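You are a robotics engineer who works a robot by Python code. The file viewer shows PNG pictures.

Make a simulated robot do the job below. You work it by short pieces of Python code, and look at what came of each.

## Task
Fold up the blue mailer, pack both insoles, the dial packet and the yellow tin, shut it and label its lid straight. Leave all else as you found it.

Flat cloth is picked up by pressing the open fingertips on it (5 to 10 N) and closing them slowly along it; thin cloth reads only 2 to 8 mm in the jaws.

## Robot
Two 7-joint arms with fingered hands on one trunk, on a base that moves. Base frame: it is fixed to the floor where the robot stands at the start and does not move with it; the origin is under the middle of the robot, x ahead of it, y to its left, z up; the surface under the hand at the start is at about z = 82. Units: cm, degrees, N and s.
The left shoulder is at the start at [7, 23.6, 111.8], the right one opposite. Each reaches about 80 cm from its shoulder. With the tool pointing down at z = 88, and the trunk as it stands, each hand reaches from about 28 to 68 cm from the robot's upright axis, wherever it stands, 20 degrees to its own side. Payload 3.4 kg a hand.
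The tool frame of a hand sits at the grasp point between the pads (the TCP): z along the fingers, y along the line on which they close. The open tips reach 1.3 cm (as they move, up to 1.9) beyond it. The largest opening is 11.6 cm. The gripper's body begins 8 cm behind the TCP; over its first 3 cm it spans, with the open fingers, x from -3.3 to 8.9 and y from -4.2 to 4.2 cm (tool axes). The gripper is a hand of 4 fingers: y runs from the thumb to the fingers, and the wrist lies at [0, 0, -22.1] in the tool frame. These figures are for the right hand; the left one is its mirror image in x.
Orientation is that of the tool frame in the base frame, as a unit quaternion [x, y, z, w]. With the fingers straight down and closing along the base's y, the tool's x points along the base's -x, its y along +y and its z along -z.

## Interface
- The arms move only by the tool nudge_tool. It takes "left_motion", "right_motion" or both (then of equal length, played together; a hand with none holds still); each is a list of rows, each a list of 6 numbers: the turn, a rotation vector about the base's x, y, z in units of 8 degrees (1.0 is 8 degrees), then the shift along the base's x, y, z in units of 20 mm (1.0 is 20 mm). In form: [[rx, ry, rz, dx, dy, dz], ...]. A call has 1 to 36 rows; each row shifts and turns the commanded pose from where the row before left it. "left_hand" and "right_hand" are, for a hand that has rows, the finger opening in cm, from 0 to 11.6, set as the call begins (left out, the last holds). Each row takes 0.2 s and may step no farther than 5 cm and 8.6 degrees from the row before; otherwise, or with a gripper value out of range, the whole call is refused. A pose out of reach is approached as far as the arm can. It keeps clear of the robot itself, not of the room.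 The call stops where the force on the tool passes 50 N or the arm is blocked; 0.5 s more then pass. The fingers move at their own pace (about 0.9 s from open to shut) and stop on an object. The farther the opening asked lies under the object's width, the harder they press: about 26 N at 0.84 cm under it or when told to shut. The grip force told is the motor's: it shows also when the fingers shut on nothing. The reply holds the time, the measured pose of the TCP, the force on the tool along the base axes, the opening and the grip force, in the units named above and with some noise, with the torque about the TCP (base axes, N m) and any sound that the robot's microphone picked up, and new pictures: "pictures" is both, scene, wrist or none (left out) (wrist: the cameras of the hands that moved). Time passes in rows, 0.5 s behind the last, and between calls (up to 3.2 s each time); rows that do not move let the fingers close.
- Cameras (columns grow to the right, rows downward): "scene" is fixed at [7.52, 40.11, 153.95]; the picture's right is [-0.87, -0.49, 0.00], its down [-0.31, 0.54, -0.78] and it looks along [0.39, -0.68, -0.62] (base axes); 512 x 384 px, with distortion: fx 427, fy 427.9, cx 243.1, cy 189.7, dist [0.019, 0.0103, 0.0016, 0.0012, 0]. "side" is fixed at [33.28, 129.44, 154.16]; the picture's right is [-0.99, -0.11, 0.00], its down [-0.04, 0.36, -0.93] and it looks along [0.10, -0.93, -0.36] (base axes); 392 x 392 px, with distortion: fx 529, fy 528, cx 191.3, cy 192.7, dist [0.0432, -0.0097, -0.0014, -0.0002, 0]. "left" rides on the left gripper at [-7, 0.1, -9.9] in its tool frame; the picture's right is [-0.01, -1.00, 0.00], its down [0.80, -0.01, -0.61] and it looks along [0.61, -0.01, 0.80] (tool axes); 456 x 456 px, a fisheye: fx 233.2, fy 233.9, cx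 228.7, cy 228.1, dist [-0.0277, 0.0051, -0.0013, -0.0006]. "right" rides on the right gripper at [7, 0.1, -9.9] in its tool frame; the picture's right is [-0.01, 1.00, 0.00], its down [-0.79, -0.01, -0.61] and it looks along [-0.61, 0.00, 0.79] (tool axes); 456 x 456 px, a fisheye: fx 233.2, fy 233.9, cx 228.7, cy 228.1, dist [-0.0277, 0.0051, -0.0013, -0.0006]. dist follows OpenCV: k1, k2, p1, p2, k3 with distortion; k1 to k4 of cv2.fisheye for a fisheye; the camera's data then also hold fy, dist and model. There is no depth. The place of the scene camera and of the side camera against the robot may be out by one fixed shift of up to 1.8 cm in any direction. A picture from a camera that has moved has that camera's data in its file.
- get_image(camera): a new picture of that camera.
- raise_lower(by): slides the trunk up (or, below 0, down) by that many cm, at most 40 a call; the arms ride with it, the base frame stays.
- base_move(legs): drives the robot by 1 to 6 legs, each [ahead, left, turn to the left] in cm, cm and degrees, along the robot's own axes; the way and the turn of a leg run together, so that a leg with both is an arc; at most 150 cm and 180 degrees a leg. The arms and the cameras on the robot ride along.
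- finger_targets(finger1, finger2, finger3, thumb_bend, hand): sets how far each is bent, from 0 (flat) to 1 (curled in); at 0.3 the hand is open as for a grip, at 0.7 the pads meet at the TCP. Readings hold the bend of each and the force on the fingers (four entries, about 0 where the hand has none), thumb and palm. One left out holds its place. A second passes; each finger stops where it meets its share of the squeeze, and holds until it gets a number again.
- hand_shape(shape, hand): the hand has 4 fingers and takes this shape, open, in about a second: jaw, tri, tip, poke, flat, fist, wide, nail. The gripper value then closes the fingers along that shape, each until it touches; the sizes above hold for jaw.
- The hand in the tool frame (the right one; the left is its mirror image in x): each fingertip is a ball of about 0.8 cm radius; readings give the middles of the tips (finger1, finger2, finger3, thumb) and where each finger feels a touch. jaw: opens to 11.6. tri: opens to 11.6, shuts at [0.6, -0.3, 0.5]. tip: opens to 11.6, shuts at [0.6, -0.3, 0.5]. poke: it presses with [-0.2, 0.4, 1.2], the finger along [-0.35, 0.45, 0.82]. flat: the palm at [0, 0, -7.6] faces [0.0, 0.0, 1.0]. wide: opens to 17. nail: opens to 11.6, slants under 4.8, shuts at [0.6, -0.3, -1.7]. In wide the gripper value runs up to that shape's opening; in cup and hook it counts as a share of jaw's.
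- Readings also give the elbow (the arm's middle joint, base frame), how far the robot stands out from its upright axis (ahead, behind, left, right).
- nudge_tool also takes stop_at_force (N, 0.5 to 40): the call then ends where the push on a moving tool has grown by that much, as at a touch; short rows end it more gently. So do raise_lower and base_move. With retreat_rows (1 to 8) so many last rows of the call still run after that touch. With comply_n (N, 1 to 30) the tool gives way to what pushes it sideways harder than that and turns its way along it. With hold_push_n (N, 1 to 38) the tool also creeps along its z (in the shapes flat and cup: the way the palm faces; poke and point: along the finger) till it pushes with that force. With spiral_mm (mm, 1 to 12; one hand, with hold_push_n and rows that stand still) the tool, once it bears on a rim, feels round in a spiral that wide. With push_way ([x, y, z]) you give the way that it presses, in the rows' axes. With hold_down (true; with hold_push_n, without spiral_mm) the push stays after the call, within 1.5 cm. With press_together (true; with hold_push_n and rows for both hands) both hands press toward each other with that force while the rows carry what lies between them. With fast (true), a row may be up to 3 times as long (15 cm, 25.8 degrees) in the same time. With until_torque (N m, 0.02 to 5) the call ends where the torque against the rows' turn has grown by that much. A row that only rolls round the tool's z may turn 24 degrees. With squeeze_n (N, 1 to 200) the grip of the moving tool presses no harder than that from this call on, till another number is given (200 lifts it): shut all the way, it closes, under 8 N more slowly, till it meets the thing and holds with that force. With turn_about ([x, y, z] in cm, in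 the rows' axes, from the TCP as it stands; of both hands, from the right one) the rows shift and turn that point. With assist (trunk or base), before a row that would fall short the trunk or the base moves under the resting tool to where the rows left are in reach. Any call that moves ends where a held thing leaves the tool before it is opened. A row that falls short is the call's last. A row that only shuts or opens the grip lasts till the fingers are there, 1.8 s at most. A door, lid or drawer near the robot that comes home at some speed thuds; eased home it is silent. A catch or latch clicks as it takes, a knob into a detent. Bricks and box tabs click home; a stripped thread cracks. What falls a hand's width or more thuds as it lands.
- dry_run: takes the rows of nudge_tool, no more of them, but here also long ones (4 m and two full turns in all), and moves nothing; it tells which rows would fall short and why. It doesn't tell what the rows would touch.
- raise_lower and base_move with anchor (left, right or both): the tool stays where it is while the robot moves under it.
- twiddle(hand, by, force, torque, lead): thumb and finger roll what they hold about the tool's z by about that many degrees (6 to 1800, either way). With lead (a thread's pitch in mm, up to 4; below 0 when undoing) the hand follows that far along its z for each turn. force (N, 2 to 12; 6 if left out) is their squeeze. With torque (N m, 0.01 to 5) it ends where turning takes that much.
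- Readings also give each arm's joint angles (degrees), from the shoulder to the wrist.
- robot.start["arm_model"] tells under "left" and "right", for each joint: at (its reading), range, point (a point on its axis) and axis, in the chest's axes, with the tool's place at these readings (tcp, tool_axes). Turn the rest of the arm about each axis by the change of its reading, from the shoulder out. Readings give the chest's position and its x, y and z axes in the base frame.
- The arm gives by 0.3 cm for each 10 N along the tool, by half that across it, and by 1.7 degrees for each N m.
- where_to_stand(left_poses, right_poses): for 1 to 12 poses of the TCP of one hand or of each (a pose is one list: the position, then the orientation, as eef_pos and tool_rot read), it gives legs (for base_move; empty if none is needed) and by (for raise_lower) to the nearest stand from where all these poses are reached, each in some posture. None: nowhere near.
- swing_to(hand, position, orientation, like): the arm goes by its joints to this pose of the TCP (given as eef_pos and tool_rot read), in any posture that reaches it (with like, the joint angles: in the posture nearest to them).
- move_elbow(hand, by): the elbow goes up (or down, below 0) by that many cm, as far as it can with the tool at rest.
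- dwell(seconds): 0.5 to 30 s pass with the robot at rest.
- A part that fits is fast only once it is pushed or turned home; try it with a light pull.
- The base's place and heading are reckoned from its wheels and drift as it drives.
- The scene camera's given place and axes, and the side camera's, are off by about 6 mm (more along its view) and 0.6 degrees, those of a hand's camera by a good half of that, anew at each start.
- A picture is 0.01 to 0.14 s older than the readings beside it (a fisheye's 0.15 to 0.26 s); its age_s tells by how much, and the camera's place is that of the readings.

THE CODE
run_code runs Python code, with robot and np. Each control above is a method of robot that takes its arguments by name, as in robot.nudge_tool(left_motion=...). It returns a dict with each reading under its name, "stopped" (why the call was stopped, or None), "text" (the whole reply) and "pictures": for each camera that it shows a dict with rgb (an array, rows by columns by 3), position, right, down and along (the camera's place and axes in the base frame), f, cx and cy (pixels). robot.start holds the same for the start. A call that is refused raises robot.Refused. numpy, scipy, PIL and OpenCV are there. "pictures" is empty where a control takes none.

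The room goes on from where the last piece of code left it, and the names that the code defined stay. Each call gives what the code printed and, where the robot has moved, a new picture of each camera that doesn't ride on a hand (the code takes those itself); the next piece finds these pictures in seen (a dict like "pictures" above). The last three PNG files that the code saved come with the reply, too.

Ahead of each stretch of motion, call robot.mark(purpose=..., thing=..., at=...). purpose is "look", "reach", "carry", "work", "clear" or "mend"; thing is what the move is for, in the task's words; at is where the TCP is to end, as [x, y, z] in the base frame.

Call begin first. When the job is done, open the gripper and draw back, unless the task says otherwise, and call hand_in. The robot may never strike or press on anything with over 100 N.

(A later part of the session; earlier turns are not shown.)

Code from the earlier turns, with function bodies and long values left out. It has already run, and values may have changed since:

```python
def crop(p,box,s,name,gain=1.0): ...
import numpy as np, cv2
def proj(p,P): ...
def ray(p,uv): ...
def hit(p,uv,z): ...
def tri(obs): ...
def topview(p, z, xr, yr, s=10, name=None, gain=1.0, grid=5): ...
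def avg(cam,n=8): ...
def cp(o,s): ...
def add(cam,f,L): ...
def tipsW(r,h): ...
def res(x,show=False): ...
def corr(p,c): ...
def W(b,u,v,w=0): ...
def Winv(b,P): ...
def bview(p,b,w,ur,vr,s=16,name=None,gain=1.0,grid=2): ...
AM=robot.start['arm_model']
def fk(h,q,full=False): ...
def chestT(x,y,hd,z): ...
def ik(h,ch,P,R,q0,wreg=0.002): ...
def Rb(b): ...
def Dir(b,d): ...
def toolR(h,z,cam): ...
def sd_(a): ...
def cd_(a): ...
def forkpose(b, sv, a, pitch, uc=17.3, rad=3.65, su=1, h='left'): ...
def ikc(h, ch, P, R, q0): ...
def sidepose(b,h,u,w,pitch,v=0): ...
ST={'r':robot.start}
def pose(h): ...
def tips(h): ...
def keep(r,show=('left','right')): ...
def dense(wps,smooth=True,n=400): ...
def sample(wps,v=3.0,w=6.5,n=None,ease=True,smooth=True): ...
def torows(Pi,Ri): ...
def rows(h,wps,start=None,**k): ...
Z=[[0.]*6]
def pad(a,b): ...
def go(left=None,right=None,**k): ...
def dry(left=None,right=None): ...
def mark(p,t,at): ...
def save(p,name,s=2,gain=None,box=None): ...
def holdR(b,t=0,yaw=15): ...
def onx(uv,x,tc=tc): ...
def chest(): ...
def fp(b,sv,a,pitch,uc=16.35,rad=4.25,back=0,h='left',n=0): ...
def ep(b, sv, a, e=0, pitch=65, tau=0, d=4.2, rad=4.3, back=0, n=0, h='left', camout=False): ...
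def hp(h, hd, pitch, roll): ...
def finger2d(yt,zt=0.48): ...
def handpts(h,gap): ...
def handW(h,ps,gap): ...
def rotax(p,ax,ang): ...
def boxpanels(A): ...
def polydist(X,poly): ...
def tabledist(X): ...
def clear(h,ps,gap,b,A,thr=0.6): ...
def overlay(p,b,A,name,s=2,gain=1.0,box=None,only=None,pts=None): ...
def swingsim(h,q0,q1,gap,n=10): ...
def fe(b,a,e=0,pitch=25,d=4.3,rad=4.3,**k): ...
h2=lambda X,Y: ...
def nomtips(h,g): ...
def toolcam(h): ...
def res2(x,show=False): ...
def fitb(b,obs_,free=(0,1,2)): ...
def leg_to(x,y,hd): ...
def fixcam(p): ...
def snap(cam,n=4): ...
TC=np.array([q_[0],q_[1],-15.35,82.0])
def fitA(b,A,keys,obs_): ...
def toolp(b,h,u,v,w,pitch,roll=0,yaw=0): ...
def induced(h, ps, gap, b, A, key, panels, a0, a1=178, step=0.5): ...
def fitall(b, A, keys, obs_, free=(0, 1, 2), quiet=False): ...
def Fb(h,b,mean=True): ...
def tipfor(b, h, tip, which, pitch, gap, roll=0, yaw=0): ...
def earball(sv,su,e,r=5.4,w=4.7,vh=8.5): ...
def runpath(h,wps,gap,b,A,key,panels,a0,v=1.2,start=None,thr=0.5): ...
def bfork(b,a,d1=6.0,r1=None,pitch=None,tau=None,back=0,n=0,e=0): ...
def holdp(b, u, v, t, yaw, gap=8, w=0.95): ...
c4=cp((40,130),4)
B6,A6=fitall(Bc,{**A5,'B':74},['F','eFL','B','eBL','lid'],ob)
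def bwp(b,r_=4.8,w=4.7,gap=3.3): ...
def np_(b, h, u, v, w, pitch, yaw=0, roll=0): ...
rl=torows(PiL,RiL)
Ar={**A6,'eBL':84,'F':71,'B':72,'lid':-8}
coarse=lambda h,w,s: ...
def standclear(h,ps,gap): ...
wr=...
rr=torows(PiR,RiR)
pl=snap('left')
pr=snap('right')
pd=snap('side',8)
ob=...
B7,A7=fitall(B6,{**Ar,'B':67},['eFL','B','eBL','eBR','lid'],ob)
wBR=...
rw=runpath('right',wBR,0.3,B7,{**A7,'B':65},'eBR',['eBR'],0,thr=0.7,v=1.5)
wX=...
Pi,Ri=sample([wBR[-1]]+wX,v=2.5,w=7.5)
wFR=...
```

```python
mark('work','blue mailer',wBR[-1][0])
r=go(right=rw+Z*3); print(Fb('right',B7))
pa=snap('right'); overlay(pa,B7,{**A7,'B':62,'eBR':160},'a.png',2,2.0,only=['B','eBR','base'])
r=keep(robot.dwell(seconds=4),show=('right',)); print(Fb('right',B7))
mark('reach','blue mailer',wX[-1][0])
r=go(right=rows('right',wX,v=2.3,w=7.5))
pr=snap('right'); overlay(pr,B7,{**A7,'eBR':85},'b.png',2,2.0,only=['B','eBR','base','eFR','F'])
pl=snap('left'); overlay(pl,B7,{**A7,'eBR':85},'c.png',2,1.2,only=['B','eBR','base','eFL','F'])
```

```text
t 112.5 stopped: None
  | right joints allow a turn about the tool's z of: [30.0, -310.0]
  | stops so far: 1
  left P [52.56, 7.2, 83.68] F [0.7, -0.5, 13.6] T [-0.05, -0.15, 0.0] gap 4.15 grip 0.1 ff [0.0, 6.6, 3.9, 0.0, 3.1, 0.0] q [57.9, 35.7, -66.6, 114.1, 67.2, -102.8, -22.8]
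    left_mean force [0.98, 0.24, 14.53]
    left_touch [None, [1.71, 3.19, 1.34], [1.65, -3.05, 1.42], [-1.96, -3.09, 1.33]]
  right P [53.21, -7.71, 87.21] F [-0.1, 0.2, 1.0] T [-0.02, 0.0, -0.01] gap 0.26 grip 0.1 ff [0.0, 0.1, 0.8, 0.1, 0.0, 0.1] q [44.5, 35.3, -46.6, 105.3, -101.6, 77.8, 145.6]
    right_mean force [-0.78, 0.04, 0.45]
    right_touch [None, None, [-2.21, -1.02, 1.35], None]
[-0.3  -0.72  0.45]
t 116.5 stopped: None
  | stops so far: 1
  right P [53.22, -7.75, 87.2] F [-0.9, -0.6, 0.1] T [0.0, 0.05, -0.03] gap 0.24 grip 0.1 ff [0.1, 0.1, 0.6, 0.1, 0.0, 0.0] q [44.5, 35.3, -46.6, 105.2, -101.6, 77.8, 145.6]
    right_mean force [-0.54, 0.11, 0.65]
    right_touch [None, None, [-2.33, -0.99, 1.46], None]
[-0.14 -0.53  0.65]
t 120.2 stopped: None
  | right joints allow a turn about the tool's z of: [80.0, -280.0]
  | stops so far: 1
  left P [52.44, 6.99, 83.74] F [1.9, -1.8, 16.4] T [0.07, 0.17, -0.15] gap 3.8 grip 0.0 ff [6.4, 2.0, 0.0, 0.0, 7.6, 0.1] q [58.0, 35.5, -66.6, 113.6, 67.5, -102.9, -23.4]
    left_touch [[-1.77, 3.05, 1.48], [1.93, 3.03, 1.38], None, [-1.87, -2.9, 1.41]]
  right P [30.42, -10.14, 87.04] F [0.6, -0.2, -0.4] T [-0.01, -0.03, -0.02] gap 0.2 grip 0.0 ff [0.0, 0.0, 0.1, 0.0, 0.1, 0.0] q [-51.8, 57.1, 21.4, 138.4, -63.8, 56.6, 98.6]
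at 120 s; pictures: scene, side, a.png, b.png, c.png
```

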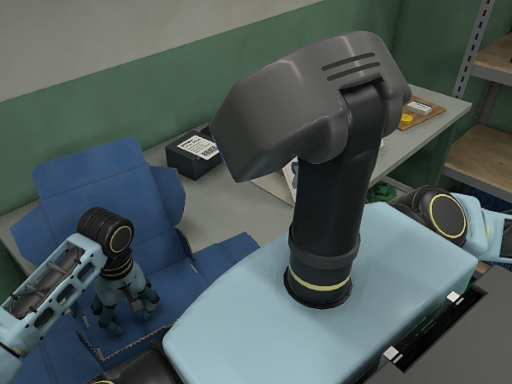

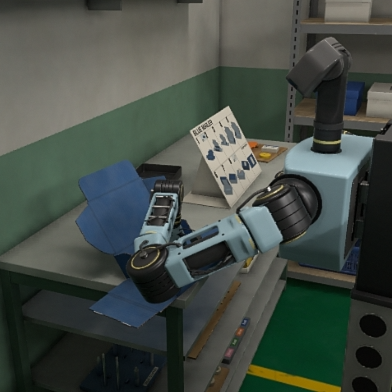

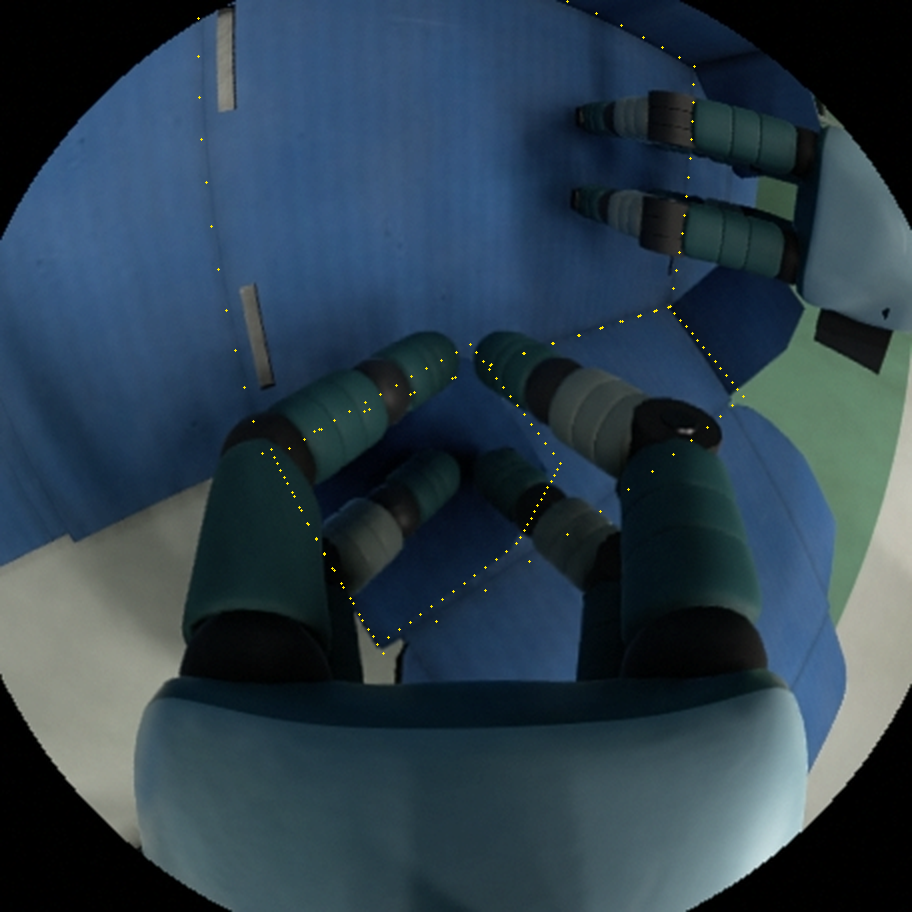

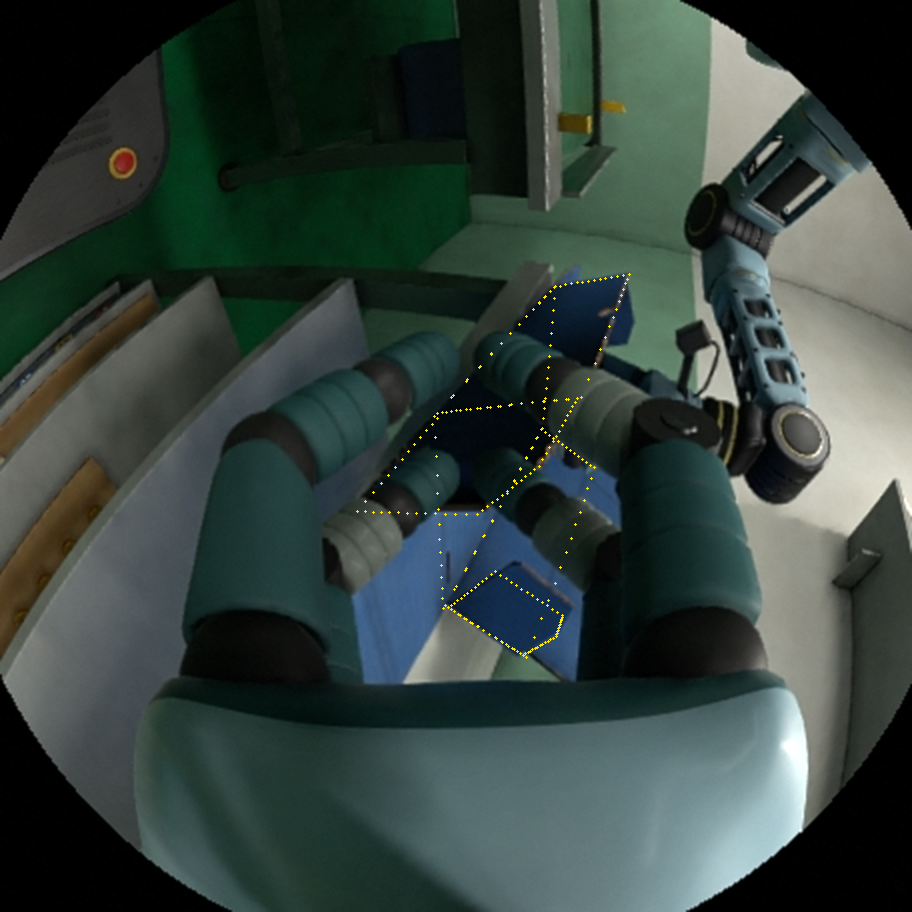

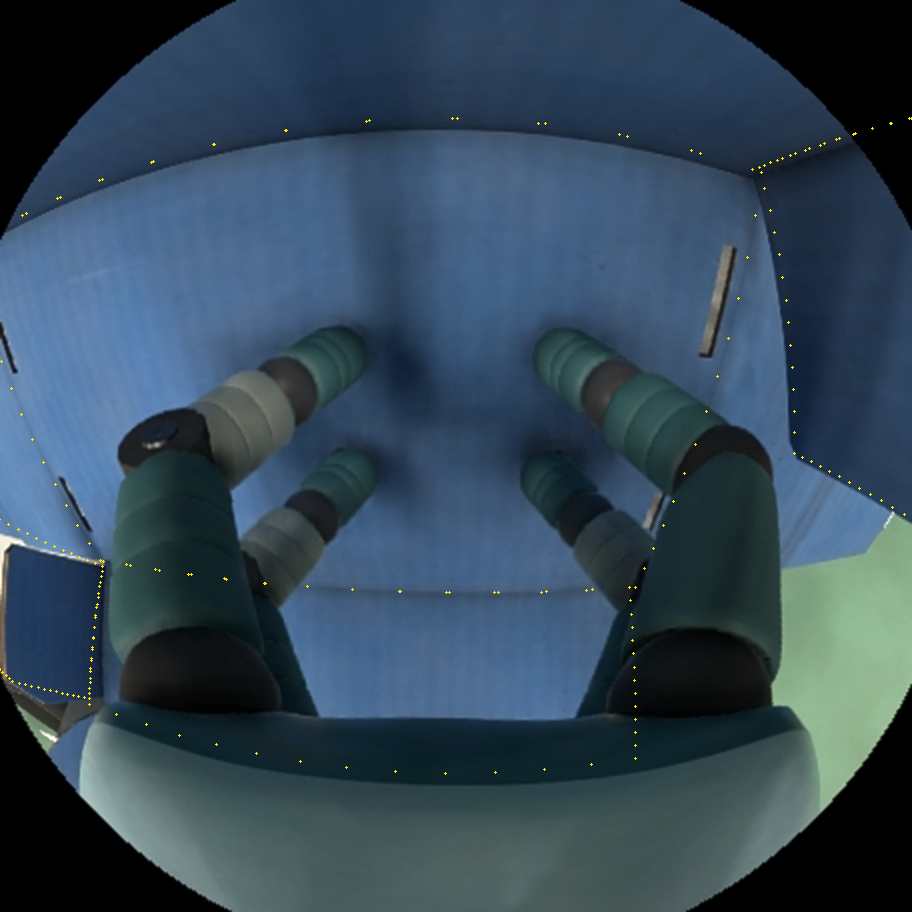

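```python
pd=snap('side',8); crop(pd,(40,130,280,345),4,'c.png',1.4)
ob=[(pl,'base',(12.07,-5.83),h2(729,247)),(pl,'base',(12.07,-2.58),h2(706,356)),(pl,'base',(12.07,2.58),h2(658,494)),(pl,'base',(-12.07,2.58),h2(61,478)),(pl,'base',(-12.07,5.83),h2(89,530)),(pl,'base',(-12.07,-2.58),h2(15,372)),(pl,'eFL',(19.87,-8.4),h2(795,456)),(pl,'eBR',(-19.87,8.4),h2(8,547)),
(pr,'eBR',(-19.87,8.4),h2(513,562)),(pr,'eBR',(-19.87,13.45),h2(572,608)),(pr,'B',(-12.35,15.2),h2(527,656)),(pr,'F',(12.35,-15.2),h2(630,275)),(pr,'base',(-12.35,8.0),h2(447,607))]
B8,A8=fitall(B7,{**A7,'eBR':98,'B':60},['eFL','B','eBR','F'],ob)
for b_,l_ in ((59,-2),): overlay(pd,B8,{**A8,'B':b_,'lid':l_},'c.png',4,1.4,box=(40,130,280,345),only=['B','lid','wL','wR','flap','iL'])
_,Aa=fitall(B7,{**A7,'eBR':160,'B':60},['B','eBR'],[(pa,'B',(-12.35,15.2),h2(381,648)),(pa,'B',(12.35,15.2),h2(731,397)),(pa,'eBR',(-19.87,13.45),h2(556,472))],free=())
```

```text
fit [ 51.07   2.39 -25.87  82.13] {'eFL': 76.4, 'B': 56.5, 'eBR': 98.1, 'F': 69.3}
 res [0.8, 0.2, -0.1, -0.0, 1.7, -0.3, -1.3, 0.4, -0.2, 1.2, -1.3, 1.1, -0.0, -0.0, -0.0, -1.1, 1.1, 0.2, 0.2, -0.2, -4.3, 2.1, -0.5, 0.1, -1.0, -0.0]
fit [ 50.97   2.48 -25.87  82.13] {'B': 59.0, 'eBR': 161.0}
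 res [-1.0, 0.8, 3.4, 0.6, 0.4, 0.4]
at 120 s; pictures: c.png
```

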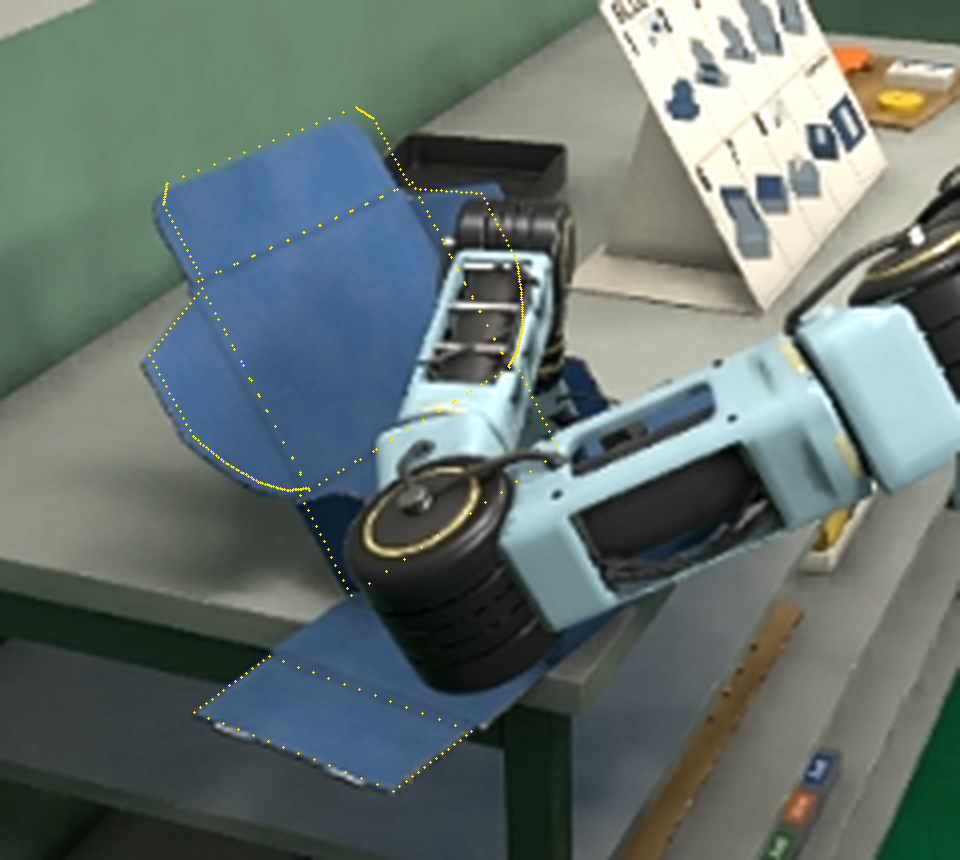

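```python
wFR=[np_(B8,'right',-18.4,-11.4,4.5,26),np_(B8,'right',-17.9,-8.6,4.6,30),np_(B8,'right',-16.4,-5.2,4.6,38),np_(B8,'right',-13.8,-2.7,4.7,44),np_(B8,'right',-11.2,-2.5,4.7,48),np_(B8,'right',-9.2,-3.9,4.7,50),np_(B8,'right',-8.15,-5.7,4.7,50)]
A8['wR']=35
rw2=runpath('right',wFR,0.3,B8,A8,'eFR',['eFR'],0,thr=0.4,v=1.5)
d=robot.dry_run(right_motion=rw2); print(d['text'])
if 'every row' in d['text']:
    mark('work','blue mailer',wFR[-1][0])
    r=go(right=rw2+Z*3); print(Fb('right',B8))
    pa=snap('right'); overlay(pa,B8,{**A8,'F':64,'eFR':158},'a.png',2,2.0,only=['F','eFR','base','eBR'])
    pl=snap('left'); overlay(pl,B8,{**A8,'F':64,'eFR':158},'b.png',2,1.2,only=['B','eBR','base','eFL','F','eFR'])
    pd=snap('side',8); overlay(pd,B8,A8,'c.png',4,1.4,box=(40,130,280,345),only=['B','lid','wL','wR','flap','iL'])
```

```text
[-20.3 -13.1   4.9] 0.0 ['eFR:tip 0.30'] 19.1
[-19.8 -12.6   4.8] 3.0 ['eFR:tip 0.09'] 18.5
[-18.9 -11.5   4.7] 15.0 ['eFR:dist 0.05'] 17.2
[-18.6 -10.2   4.8] 28.0 ['eFR:dist -0.00'] 16.4
[-18.4  -8.8   4.8] 40.0 ['eFR:dist 0.05'] 15.9
[-17.8  -7.5   4.9] 51.0 ['eFR:dist 0.01'] 15.0
[-17.2  -6.2   4.9] 62.0 ['eFR:tip 0.06'] 14.2
[-16.6  -4.9   4.9] 71.0 ['eFR:tip 0.09'] 13.5
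[-15.7  -3.8   5. ] 79.0 ['eFR:tip 0.06'] 12.6
[-14.6  -3.    5. ] 86.0 ['eFR:tip 0.01'] 11.5
[-13.3  -2.4   5. ] 101.0 ['eFR:tip 0.06'] 10.3
[-11.9  -2.4   5.1] 115.0 ['eFR:tip 0.03'] 8.9
[-10.6  -3.    5.1] 130.0 ['eFR:tip 0.06'] 7.6
[-9.5 -3.9  5.1] 144.0 ['eFR:tip 0.02'] 6.4
[-8.7 -5.   5.1] 158.0 ['eFR:tip 0.01'] 5.6
[-8.5 -5.7  5.1] 166.0 ['eFR:tip 0.02'] 5.4
every row is in reach
right fingertips at the last pose, as now bent (base frame): [[40.9, -0.8, 87.4], [44.3, -2.5, 87.4], [43.7, -3.8, 86.1], [40.2, -2.1, 86.1]]
t 124.2 stopped: None
  | right joints allow a turn about the tool's z of: [40.0, -330.0]
  | stops so far: 1
  left P [52.43, 7.03, 83.7] F [0.7, 0.7, 12.5] T [0.02, 0.0, 0.07] gap 4.08 grip 0.0 ff [6.8, 0.0, 5.7, 0.0, 0.2, 0.1] q [57.9, 35.5, -66.6, 113.8, 67.4, -103.0, -22.8]
    left_mean force [0.81, 0.62, 14.29]
    left_touch [[-1.76, 3.04, 1.44], None, [1.89, -3.06, 1.39], None]
  right P [41.97, -2.53, 87.12] F [0.9, -1.3, 1.1] T [-0.02, -0.02, 0.01] gap 0.2 grip 0.1 ff [0.0, 0.1, 0.1, 0.0, 1.0, 0.0] q [27.9, 45.8, -43.2, 133.6, -109.0, 73.6, 159.0]
    right_mean force [0.56, -0.83, 0.02]
    right_touch [None, None, None, [2.32, -0.93, 1.41]]
[-0.5   0.87  0.02]
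at 124 s; pictures: scene, side, a.png, b.png, c.png
```

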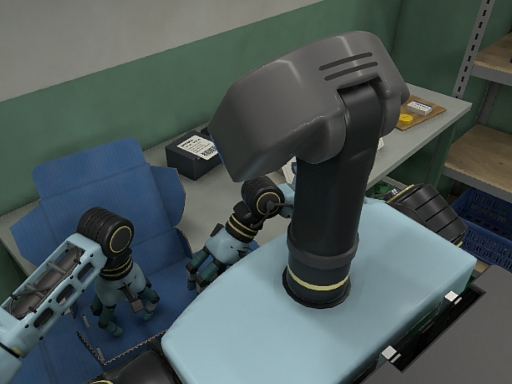

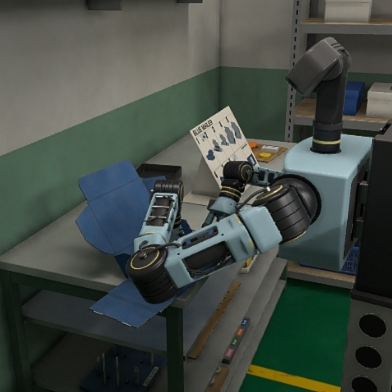

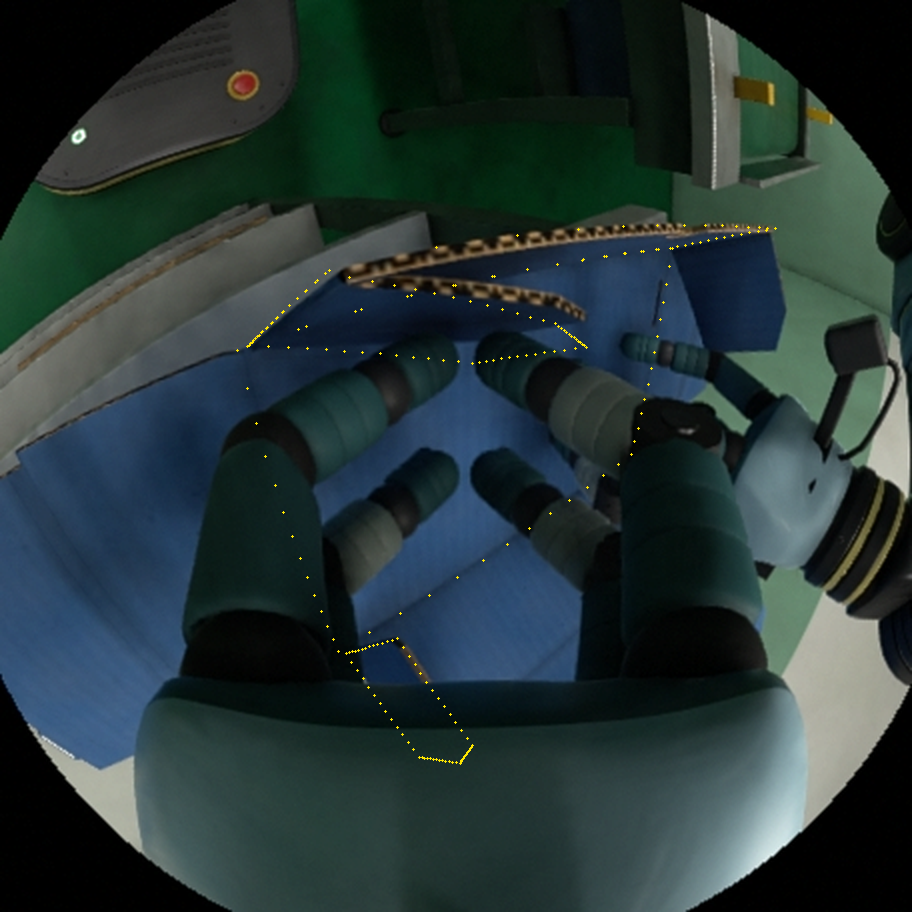

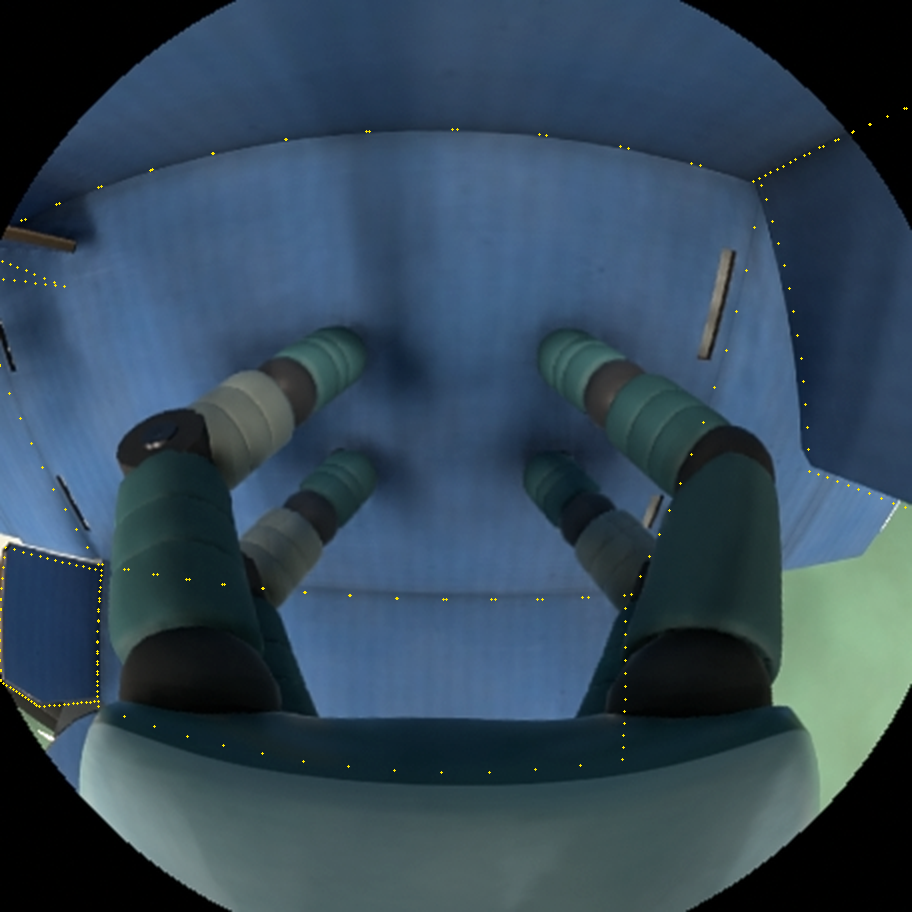

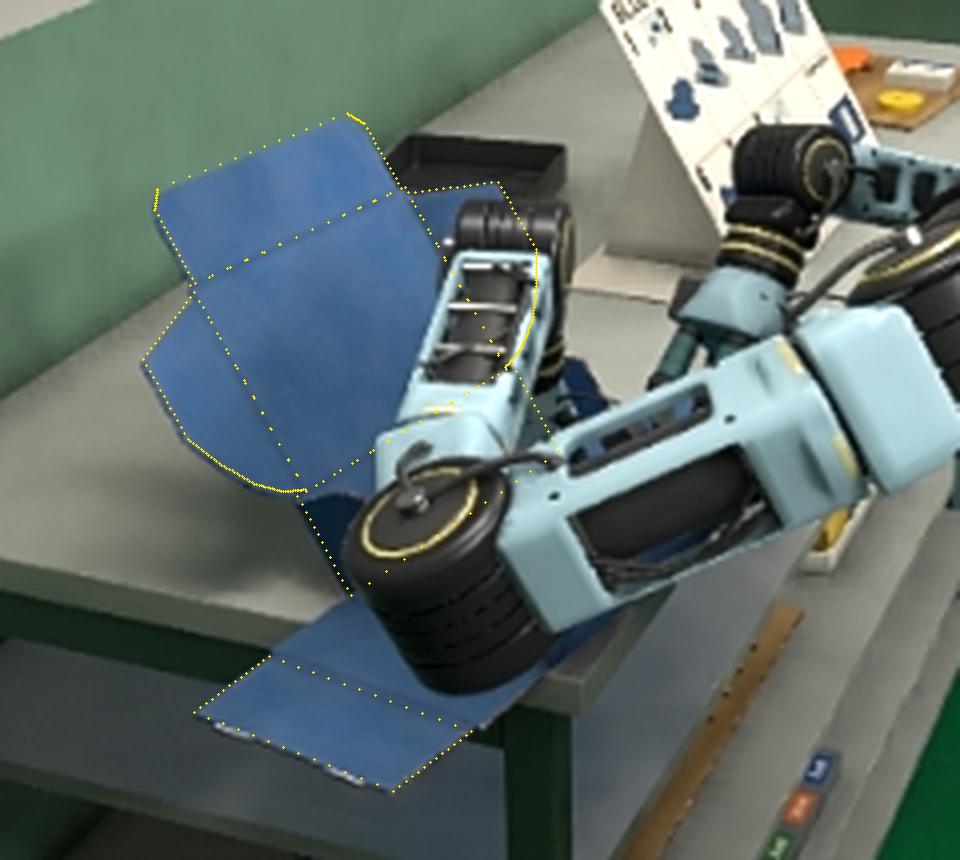

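```python
ps=snap('scene'); pl=snap('left'); pr=snap('right')
A=dict(A8); print(A, B8)
save(ps,'a.png',2); save(pl,'b.png',2); save(pr,'c.png',2)
print(ST['r']['text'])
```

```text
{'F': 69.32916175052446, 'eFL': 76.3799881667224, 'B': 56.514133808739636, 'eBL': 71.30446115442875, 'lid': -1.4062436151425028, 'eBR': 98.06899205111826, 'wR': 35} [ 51.06870675   2.38886766 -25.86677914  82.13      ]
clock: 124.2
left_eef_pos: [52.43, 7.03, 83.7]
left_tool_rot: [0.977, -0.214, -0.001, -0.002]
left_force: [0.7, 0.7, 12.5]
left_mean force: [0.81, 0.62, 14.29]
left_still pressing with: 15
left_wrist_torque: [0.02, 0.0, 0.07]
left_finger_gap: 4.08
left_grasp_force: 0.0
left_shape: jaw
left_bend: [0.56, 0.56, 0.56, 0.56]
left_finger forces: [6.8, 0.0, 5.7, 0.0, 0.2, 0.1]
left_fingertips: [[-1.92, 2.8, 0.42], [1.9, 2.76, 0.39], [1.92, -2.95, 0.51], [-1.76, -2.84, 0.47]]
left_touch: [[-1.76, 3.04, 1.44], -, [1.89, -3.06, 1.39], -]
left_joint angles: [57.9, 35.5, -66.6, 113.8, 67.4, -103.0, -22.8]
left_elbow: [50.79, 36.9, 100.1]
right_eef_pos: [41.97, -2.53, 87.12]
right_tool_rot: [0.212, 0.915, 0.333, 0.076]
right_force: [0.9, -1.3, 1.1]
right_mean force: [0.56, -0.83, 0.02]
right_wrist_torque: [-0.02, -0.02, 0.01]
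right_finger_gap: 0.2
right_grasp_force: 0.1
right_shape: jaw
right_bend: [0.69, 0.69, 0.69, 0.69]
right_finger forces: [0.0, 0.1, 0.1, 0.0, 1.0, 0.0]
right_fingertips: [[1.88, 1.04, 0.45], [-1.9, 0.93, 0.54], [-1.95, -0.92, 0.51], [1.84, -0.92, 0.54]]
right_touch: [-, -, -, [2.32, -0.93, 1.41]]
right_joint angles: [27.9, 45.8, -43.2, 133.6, -109.0, 73.6, 159.0]
right_elbow: [12.63, -33.15, 94.74]
right joints allow a turn about the tool's z of: [40.0, -330.0]
trunk travel left (down, up): [-62.5, 31.5]
robot x, y, heading: [11.24, 12.66, -21.6]
stands out: [45.0, 26.3, 44.2, 49.3]
chest position: [11.29, 12.67, 111.76]
chest axes: [[0.9291, -0.3699, -0.0013], [0.3699, 0.9291, 0.0004], [0.0011, -0.0008, 1.0]]
stops so far: 1
at 124 s; pictures: a.png, b.png, c.png
```

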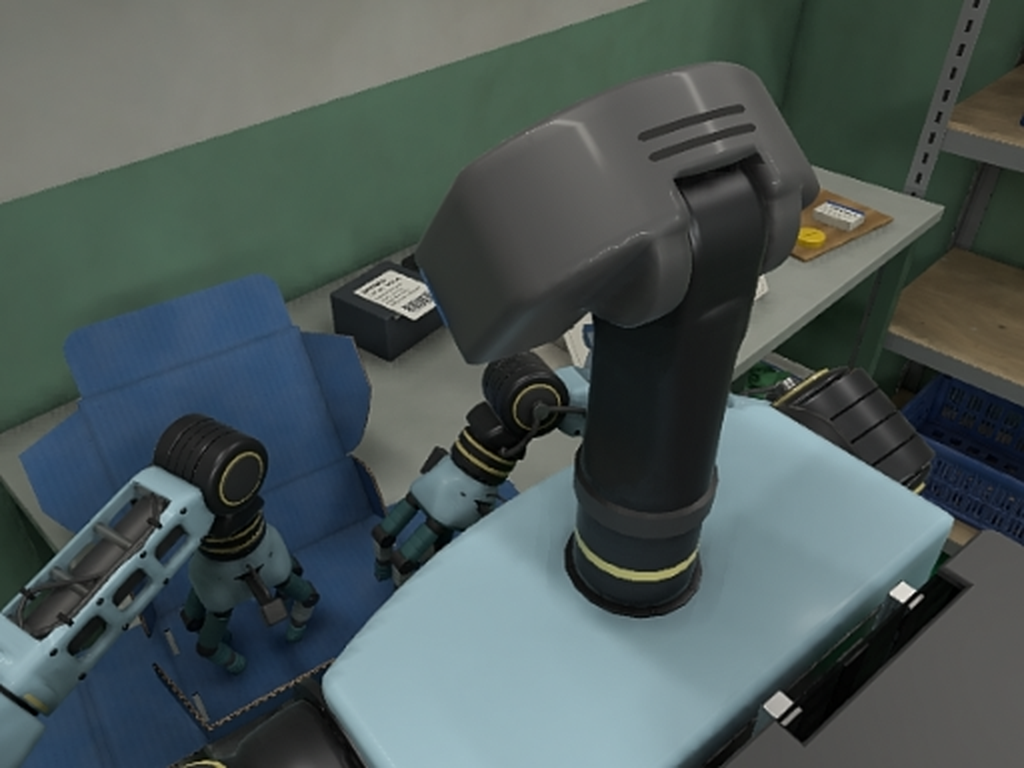

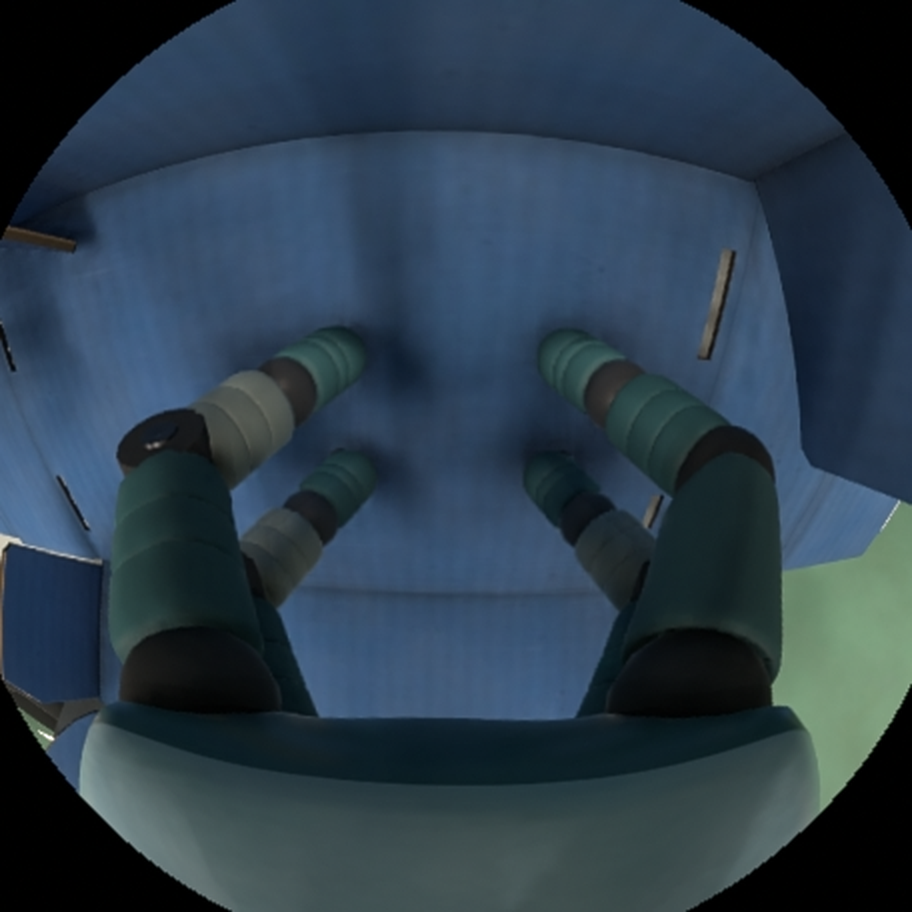

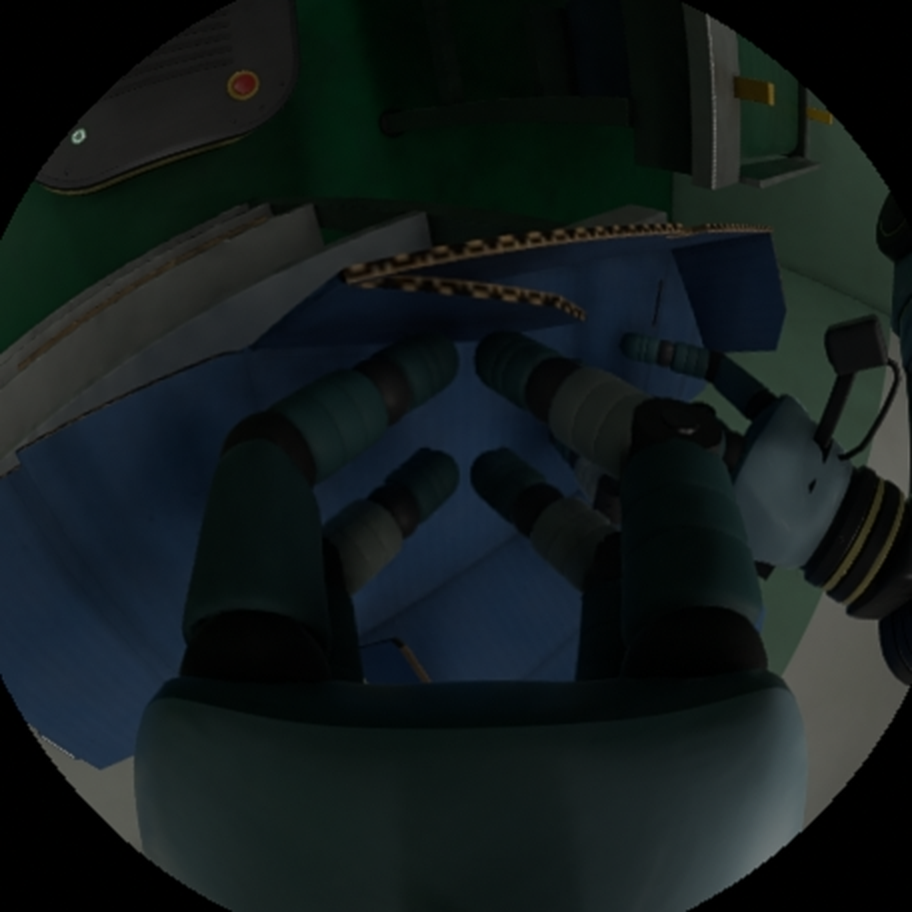

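```python
P,R=pose('right'); print('z',Rb(B8).T@R[:,2],'cam',Rb(B8).T@R[:,0]); print(Winv(B8,tips('right')).round(2))
print('corner',Winv(B8,W(TC,0,0,0)),Winv(B8,W(TC,-40,0,0)),Winv(B8,W(TC,0,20,0)),'stand',Winv(B8,np.array([38.3,-40.1,82])),'shoulder',Winv(B8,chest()[0]+chest()[1]@np.array([7,-23.6,0])))
print(AM['right']['range'],AM['left']['range'])
```

```text
z [ 6.42366359e-01  3.86185476e-04 -7.66397620e-01] cam [ 0.00312392 -0.99999289  0.00211447]
[[-7.3  -7.92  5.32]
 [-7.34 -4.14  5.17]
 [-8.78 -4.09  4.  ]
 [-8.75 -7.88  3.99]]
corner [ 12.98776596 -10.25655064  -0.13      ] [-26.34029394  -2.95561204  -0.13      ] [16.63823526  9.40747931 -0.13      ] stand [-43.80267904   7.04762771  -0.13      ] shoulder [-31.13453608 -31.5858224   29.61146   ]
[[-66.0, 170.0], [-23.0, 147.0], [-147.0, 147.0], [2.0, 144.0], [-164.0, 164.0], [-115.0, 115.0], [-172.0, 172.0]] [[-66.0, 170.0], [-23.0, 147.0], [-147.0, 147.0], [2.0, 144.0], [-164.0, 164.0], [-115.0, 115.0], [-172.0, 172.0]]
at 124 s; pictures: none, as the robot has not moved
```

```python
src='''
def e2(a): return np.array([cd_(a),sd_(a)])
def n2(a): return np.array([sd_(a),-cd_(a)])
def chain(t1,t2,t3):
    c2=7.45*e2(t1); c3=c2+0.7*e2(t1+t2); return c2,c3,t1+t2+t3
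def rollpose(b,h,t1,ph,si,gap,pitch,v,yaw=0):
    su=1 if h=='left' else -1
    c2,c3,a=chain(t1,ph,ph); up=c3+si*e2(a)+0.9*n2(a); ax=np.array([sd_(pitch),-cd_(pitch)]); mid=up+ax*(gap/2+0.8); lo=up+ax*(gap+1.6)
    return np_(b,h,su*(12.65+mid[0]),v,mid[1],pitch,yaw),up,lo,lo@n2(t1)-0.9,lo@e2(t1)
def check(h,wps,gap,b,A,start=None,q0=None,v=3,w=6.5,every=1,thr=0.6,As=None):
    Pi,Ri=sample([start or pose(h)]+wps,v=v,w=w); q=np.array(q0 if q0 is not None else ST['r'][h+'_joint angles'],float); ch=chest()
    o='right' if h=='left' else 'left'; Xo,ro,_=handW(o,pose(o),ST['r'][o+'_finger_gap'])
    for i,(P_,R_) in enumerate(zip(Pi,Ri)):
        ps_=(P_,R_.as_matrix()); q,ep,er,el=ikc(h,ch,P_,ps_[1],q)
        if i%every==0 or i==len(Pi)-1:
            X,rr,N=handW(h,ps_,gap)
            print(Winv(b,P_).round(1),clear(h,ps_,gap,b,A,thr),'oth',(np.linalg.norm(X[:,None]-Xo[None],axis=2)-rr[:,None]-ro[None]).min().round(1),'q',q.round(0),'e %.1f %.1f'%(ep,er),'elb',Winv(b,el).round(0))
    return torows(Pi,Ri),q
'''
exec(src); open('lib.py','a').write(src)
A=dict(A8); A['eFR']=98; b=B8
w1=[np_(b,'right',-9.2,-3.9,4.7,50),np_(b,'right',-11.2,-2.5,4.7,50),np_(b,'right',-13.8,-2.6,4.9,49),np_(b,'right',-18,-3.6,5.8,43,3),np_(b,'right',-23.5,-5,6.8,35,7)]
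r1,q1=check('right',w1,0.3,b,A,v=1.6)
w2=[np_(b,'right',-29,-6.2,5.8,22,12),np_(b,'right',-31.3,-6.3,1.5,10,15),np_(b,'right',-31,-6.3,-3.5,2,15),np_(b,'right',-29.3,-6.3,-5.9,0,15),np_(b,'right',-25.5,-6.2,-5.85,0,15)]
print(); r2,q2=check('right',w2,6.5,b,A,start=w1[-1],q0=q1,v=2)
print()
S3=[(12,6,5.2,0,-6.2,15),(28,14,5.0,4,-6.2,15),(45,22,4.7,12,-6.0,12),(60,28,4.5,21,-4,7),(73,32,4.35,28,-1.8,2),(81,35,4.25,32,-0.8,0)]
w3=[]
for t1,ph,si,pi_,v,yw in S3:
    ps_,up,lo,g,ro=rollpose(b,'right',t1,ph,si,6.5,pi_,v,yw); w3.append(ps_)
    print(t1,ph,'up',up.round(2),'lo',lo.round(2),'gap to outer %.2f at r %.1f'%(g,ro),clear('right',ps_,6.5,b,{**A,'oR':t1,'sR':ph,'iR':ph}))
r3,q3=check('right',w3,6.5,b,{**A},start=w2[-1],q0=q2,v=2)
```

```text
[-8.4 -6.   5. ] ['F:tip 0.57', 'eFR:dist -0.87'] oth 5.3 q [  13.   29.  -27.  133. -118.   91.  151.] e 0.0 0.0 elb [-43. -23.   6.]
[-8.6 -5.3  5. ] ['eFR:dist -0.93'] oth 5.4 q [  14.   28.  -26.  132. -117.   92.  150.] e 0.0 0.0 elb [-42. -23.   6.]
[-9.4 -4.1  5.1] ['eFR:dist -0.87'] oth 6.1 q [  15.   30.  -26.  130. -115.   91.  149.] e 0.0 0.0 elb [-43. -22.   7.]
[-10.5  -3.1   5.1] ['eFR:dist -0.82'] oth 7.3 q [  16.   32.  -24.  128. -112.   90.  147.] e 0.0 0.0 elb [-44. -22.   7.]
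[-11.8  -2.4   5.1] ['eFR:tip -0.36'] oth 8.7 q [  15.   33.  -22.  127. -110.   90.  145.] e 0.0 0.0 elb [-44. -22.   8.]
[-13.3  -2.5   5.2] ['eFR:tip -0.29'] oth 10.1 q [  13.   35.  -19.  128. -108.   90.  143.] e 0.0 0.0 elb [-45. -23.   8.]
[-14.7  -2.7   5.3] [] oth 11.6 q [  10.   37.  -15.  129. -105.   89.  141.] e 0.0 0.0 elb [-46. -24.   8.]
[-16.1  -3.    5.6] [] oth 13.0 q [   5.   38.  -10.  130. -102.   88.  139.] e 0.0 0.0 elb [-47. -26.   8.]
[-17.5  -3.4   6. ] [] oth 14.5 q [   1.   39.   -4.  131. -100.   87.  137.] e 0.0 0.0 elb [-48. -28.   8.]
[-18.9  -3.8   6.2] [] oth 15.9 q [ -4.  39.   1. 132. -97.  87. 134.] e 0.0 0.0 elb [-48. -29.   8.]
[-20.3  -4.1   6.5] [] oth 17.4 q [ -8.  39.   7. 133. -94.  87. 132.] e 0.0 0.0 elb [-48. -31.   8.]
[-21.8  -4.5   6.7] [] oth 18.8 q [-13.  37.  12. 133. -92.  87. 129.] e 0.0 0.0 elb [-48. -33.   8.]
[-23.2  -4.9   7. ] [] oth 20.3 q [-16.  36.  17. 133. -89.  88. 126.] e 0.0 0.0 elb [-48. -34.   8.]
[-23.9  -5.    7.1] [] oth 21.0 q [-18.  35.  19. 132. -87.  88. 125.] e 0.0 0.0 elb [-48. -35.   8.]

[-23.9  -5.    7.1] [] oth 19.7 q [-18.  35.  19. 132. -87.  88. 125.] e 0.0 0.0 elb [-48. -35.   8.]
[-24.8  -5.3   7.1] [] oth 20.7 q [-20.  33.  22. 132. -86.  89. 122.] e 0.0 0.0 elb [-47. -36.   8.]
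[-26.7  -5.7   6.8] [] oth 22.7 q [-23.  30.  27. 130. -82.  90. 117.] e 0.0 0.0 elb [-46. -38.   8.]
[-28.5  -6.1   6.4] [] oth 24.7 q [-27.  28.  31. 127. -78.  90. 112.] e 0.0 0.0 elb [-46. -39.   8.]
[-30.1  -6.3   5.5] [] oth 26.5 q [-29.  25.  33. 122. -73.  90. 105.] e 0.0 0.0 elb [-45. -40.   7.]
[-31.1  -6.4   3.9] [] oth 27.6 q [-30.  24.  33. 116. -70.  90.  99.] e 0.0 0.0 elb [-44. -41.   7.]
[-31.7  -6.4   2. ] [] oth 28.3 q [-30.  23.  32. 111. -68.  90.  93.] e 0.0 0.0 elb [-44. -41.   7.]
[-31.7  -6.4   0.1] [] oth 28.5 q [-29.  22.  29. 105. -66.  90.  88.] e 0.0 0.0 elb [-43. -41.   7.]
[-31.6  -6.4  -1.8] [] oth 28.8 q [-28.  23.  26.  99. -64.  90.  82.] e 0.0 0.0 elb [-43. -40.   7.]
[-31.4  -6.4  -3.7] [] oth 29.0 q [-27.  23.  23.  93. -61.  90.  77.] e 0.0 0.0 elb [-44. -40.   6.]
[-30.6  -6.4  -5.4] [] oth 28.6 q [-25.  23.  20.  89. -61.  90.  73.] e 0.0 0.0 elb [-43. -39.   6.]
[-28.8  -6.4  -5.9] [] oth 27.1 q [-25.  21.  18.  90. -62.  89.  73.] e 0.0 0.0 elb [-42. -39.   6.]
[-26.9  -6.4  -5.9] ['iR:dist 0.46'] oth 25.2 q [-25.  19.  17.  92. -64.  87.  73.] e 0.0 0.0 elb [-42. -40.   5.]
[-26.   -6.3  -5.8] ['iR:dist 0.10', 'table:tip 0.52'] oth 24.3 q [-26.  19.  16.  93. -64.  85.  73.] e 0.0 0.0 elb [-41. -40.   5.]

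12 6 up [13.07  3.06] lo [13.07 -5.04] gap to outer 6.75 at r 11.7 ['iR:tip -0.02', 'table:tip 0.56']
28 14 up [10.64  7.61] lo [11.21 -0.47] gap to outer 4.78 at r 9.7 ['iR:tip -0.22', 'table:tip 0.29']
45 22 up [ 6.52 10.6 ] lo [8.21 2.67] gap to outer 3.01 at r 7.7 ['iR:tip -0.35']
60 28 up [ 2.59 11.59] lo [5.49 4.03] gap to outer 1.84 at r 6.2 ['iR:tip -0.20']
73 32 up [-0.57 11.43] lo [3.23 4.27] gap to outer 0.94 at r 5.0 ['iR:tip -0.04']
81 35 up [-2.42 10.84] lo [1.87 3.97] gap to outer 0.33 at r 4.2 ['oR:tip 0.33', 'iR:tip -0.00']
[-26.   -6.3  -5.8] ['iR:dist 0.10', 'table:tip 0.52'] oth 24.3 q [-26.  19.  16.  93. -64.  85.  73.] e 0.0 0.0 elb [-41. -40.   5.]
[-26.1  -6.3  -4.9] ['iR:dist -0.67', 'table:tip 0.54'] oth 24.2 q [-26.  19.  16.  95. -64.  85.  75.] e 0.0 0.0 elb [-41. -40.   5.]
[-26.2  -6.3  -3. ] ['iR:tip 0.11', 'table:tip 0.56'] oth 23.9 q [-28.  19.  18. 100. -63.  84.  78.] e 0.0 0.0 elb [-42. -41.   6.]
[-26.2  -6.3  -1.2] ['table:tip 0.56'] oth 23.7 q [-29.  20.  19. 104. -63.  84.  81.] e 0.0 0.0 elb [-42. -41.   6.]
[-25.8  -6.3   0.7] ['table:tip 0.54'] oth 23.1 q [-31.  20.  20. 109. -63.  82.  85.] e 0.0 0.0 elb [-42. -42.   7.]
[-24.9  -6.3   2.3] ['table:tip 0.42'] oth 22.2 q [-32.  21.  20. 114. -65.  80.  89.] e 0.0 0.0 elb [-42. -42.   7.]
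[-23.8  -6.3   3.9] ['iR:tip -0.69', 'table:tip 0.27'] oth 21.2 q [-33.  22.  20. 119. -67.  77.  93.] e 0.0 0.0 elb [-43. -42.   7.]
[-22.5  -6.3   5.2] ['iR:prox -0.94'] oth 19.9 q [-32.  23.  20. 124. -70.  75.  98.] e 0.0 0.0 elb [-44. -42.   7.]
[-21.1  -6.2   6.4] ['iR:prox 0.46'] oth 18.6 q [-31.  26.  18. 128. -73.  73. 104.] e 0.0 0.0 elb [-44. -41.   7.]
[-19.5  -5.7   7.2] [] oth 17.0 q [-27.  29.  15. 130. -77.  72. 111.] e 0.0 0.0 elb [-46. -39.   7.]
[-18.   -4.7   7.8] [] oth 15.4 q [-21.  33.  10. 131. -81.  72. 118.] e 0.0 0.0 elb [-47. -36.   7.]
[-16.5  -3.6   8. ] [] oth 13.7 q [-13.  35.   4. 130. -85.  73. 123.] e 0.0 0.0 elb [-47. -33.   7.]
[-15.1  -2.3   8.1] [] oth 12.1 q [ -4.  36.  -2. 127. -88.  76. 127.] e 0.0 0.0 elb [-47. -29.   7.]
[-13.6  -1.3   7.9] [] oth 10.5 q [  4.  36.  -9. 124. -92.  78. 130.] e 0.0 0.0 elb [-46. -26.   7.]
[-12.8  -0.8   7.7] [] oth 9.5 q [  8.  35. -12. 123. -94.  79. 132.] e 0.0 0.0 elb [-46. -25.   8.]
at 124 s; pictures: none, as the robot has not moved
```

```python
mark('clear','blue mailer front-right ear',w1[-1][0])
r1=rows('right',w1,v=1.6,w=6.5)
r=go(right=r1)
pr=snap('right'); pl=snap('left'); ps=snap('scene')
A=dict(A8); A['eFR']=98
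overlay(pr,B8,A,'a.png',2,gain=1.8); overlay(pl,B8,A,'b.png',2); overlay(ps,B8,A,'c.png',3,box=(0,110,300,384))
```

```text
t 127.2 stopped: None
  | right joints allow a turn about the tool's z of: [60.0, -290.0]
  | stops so far: 1
  left P [52.53, 7.13, 83.66] F [-1.2, 2.2, 15.2] T [-0.16, 0.13, 0.06] gap 4.07 grip 0.3 ff [8.2, 2.5, 3.9, 0.0, 0.0, 0.0] q [57.8, 35.8, -66.5, 113.8, 67.3, -102.6, -23.2]
    left_touch [[-1.82, 3.12, 1.4], [1.84, 3.07, 1.48], [1.84, -3.13, 1.35], None]
  right P [36.2, -17.18, 89.13] F [0.4, -0.1, 0.1] T [-0.01, 0.01, 0.02] gap 0.18 grip 0.0 ff [0.2, 0.0, 0.0, 0.0, 0.0, 0.1] q [-39.6, 68.5, 25.1, 132.7, -66.6, 56.0, 117.1]
at 127 s; pictures: scene, side, a.png, b.png, c.png
```

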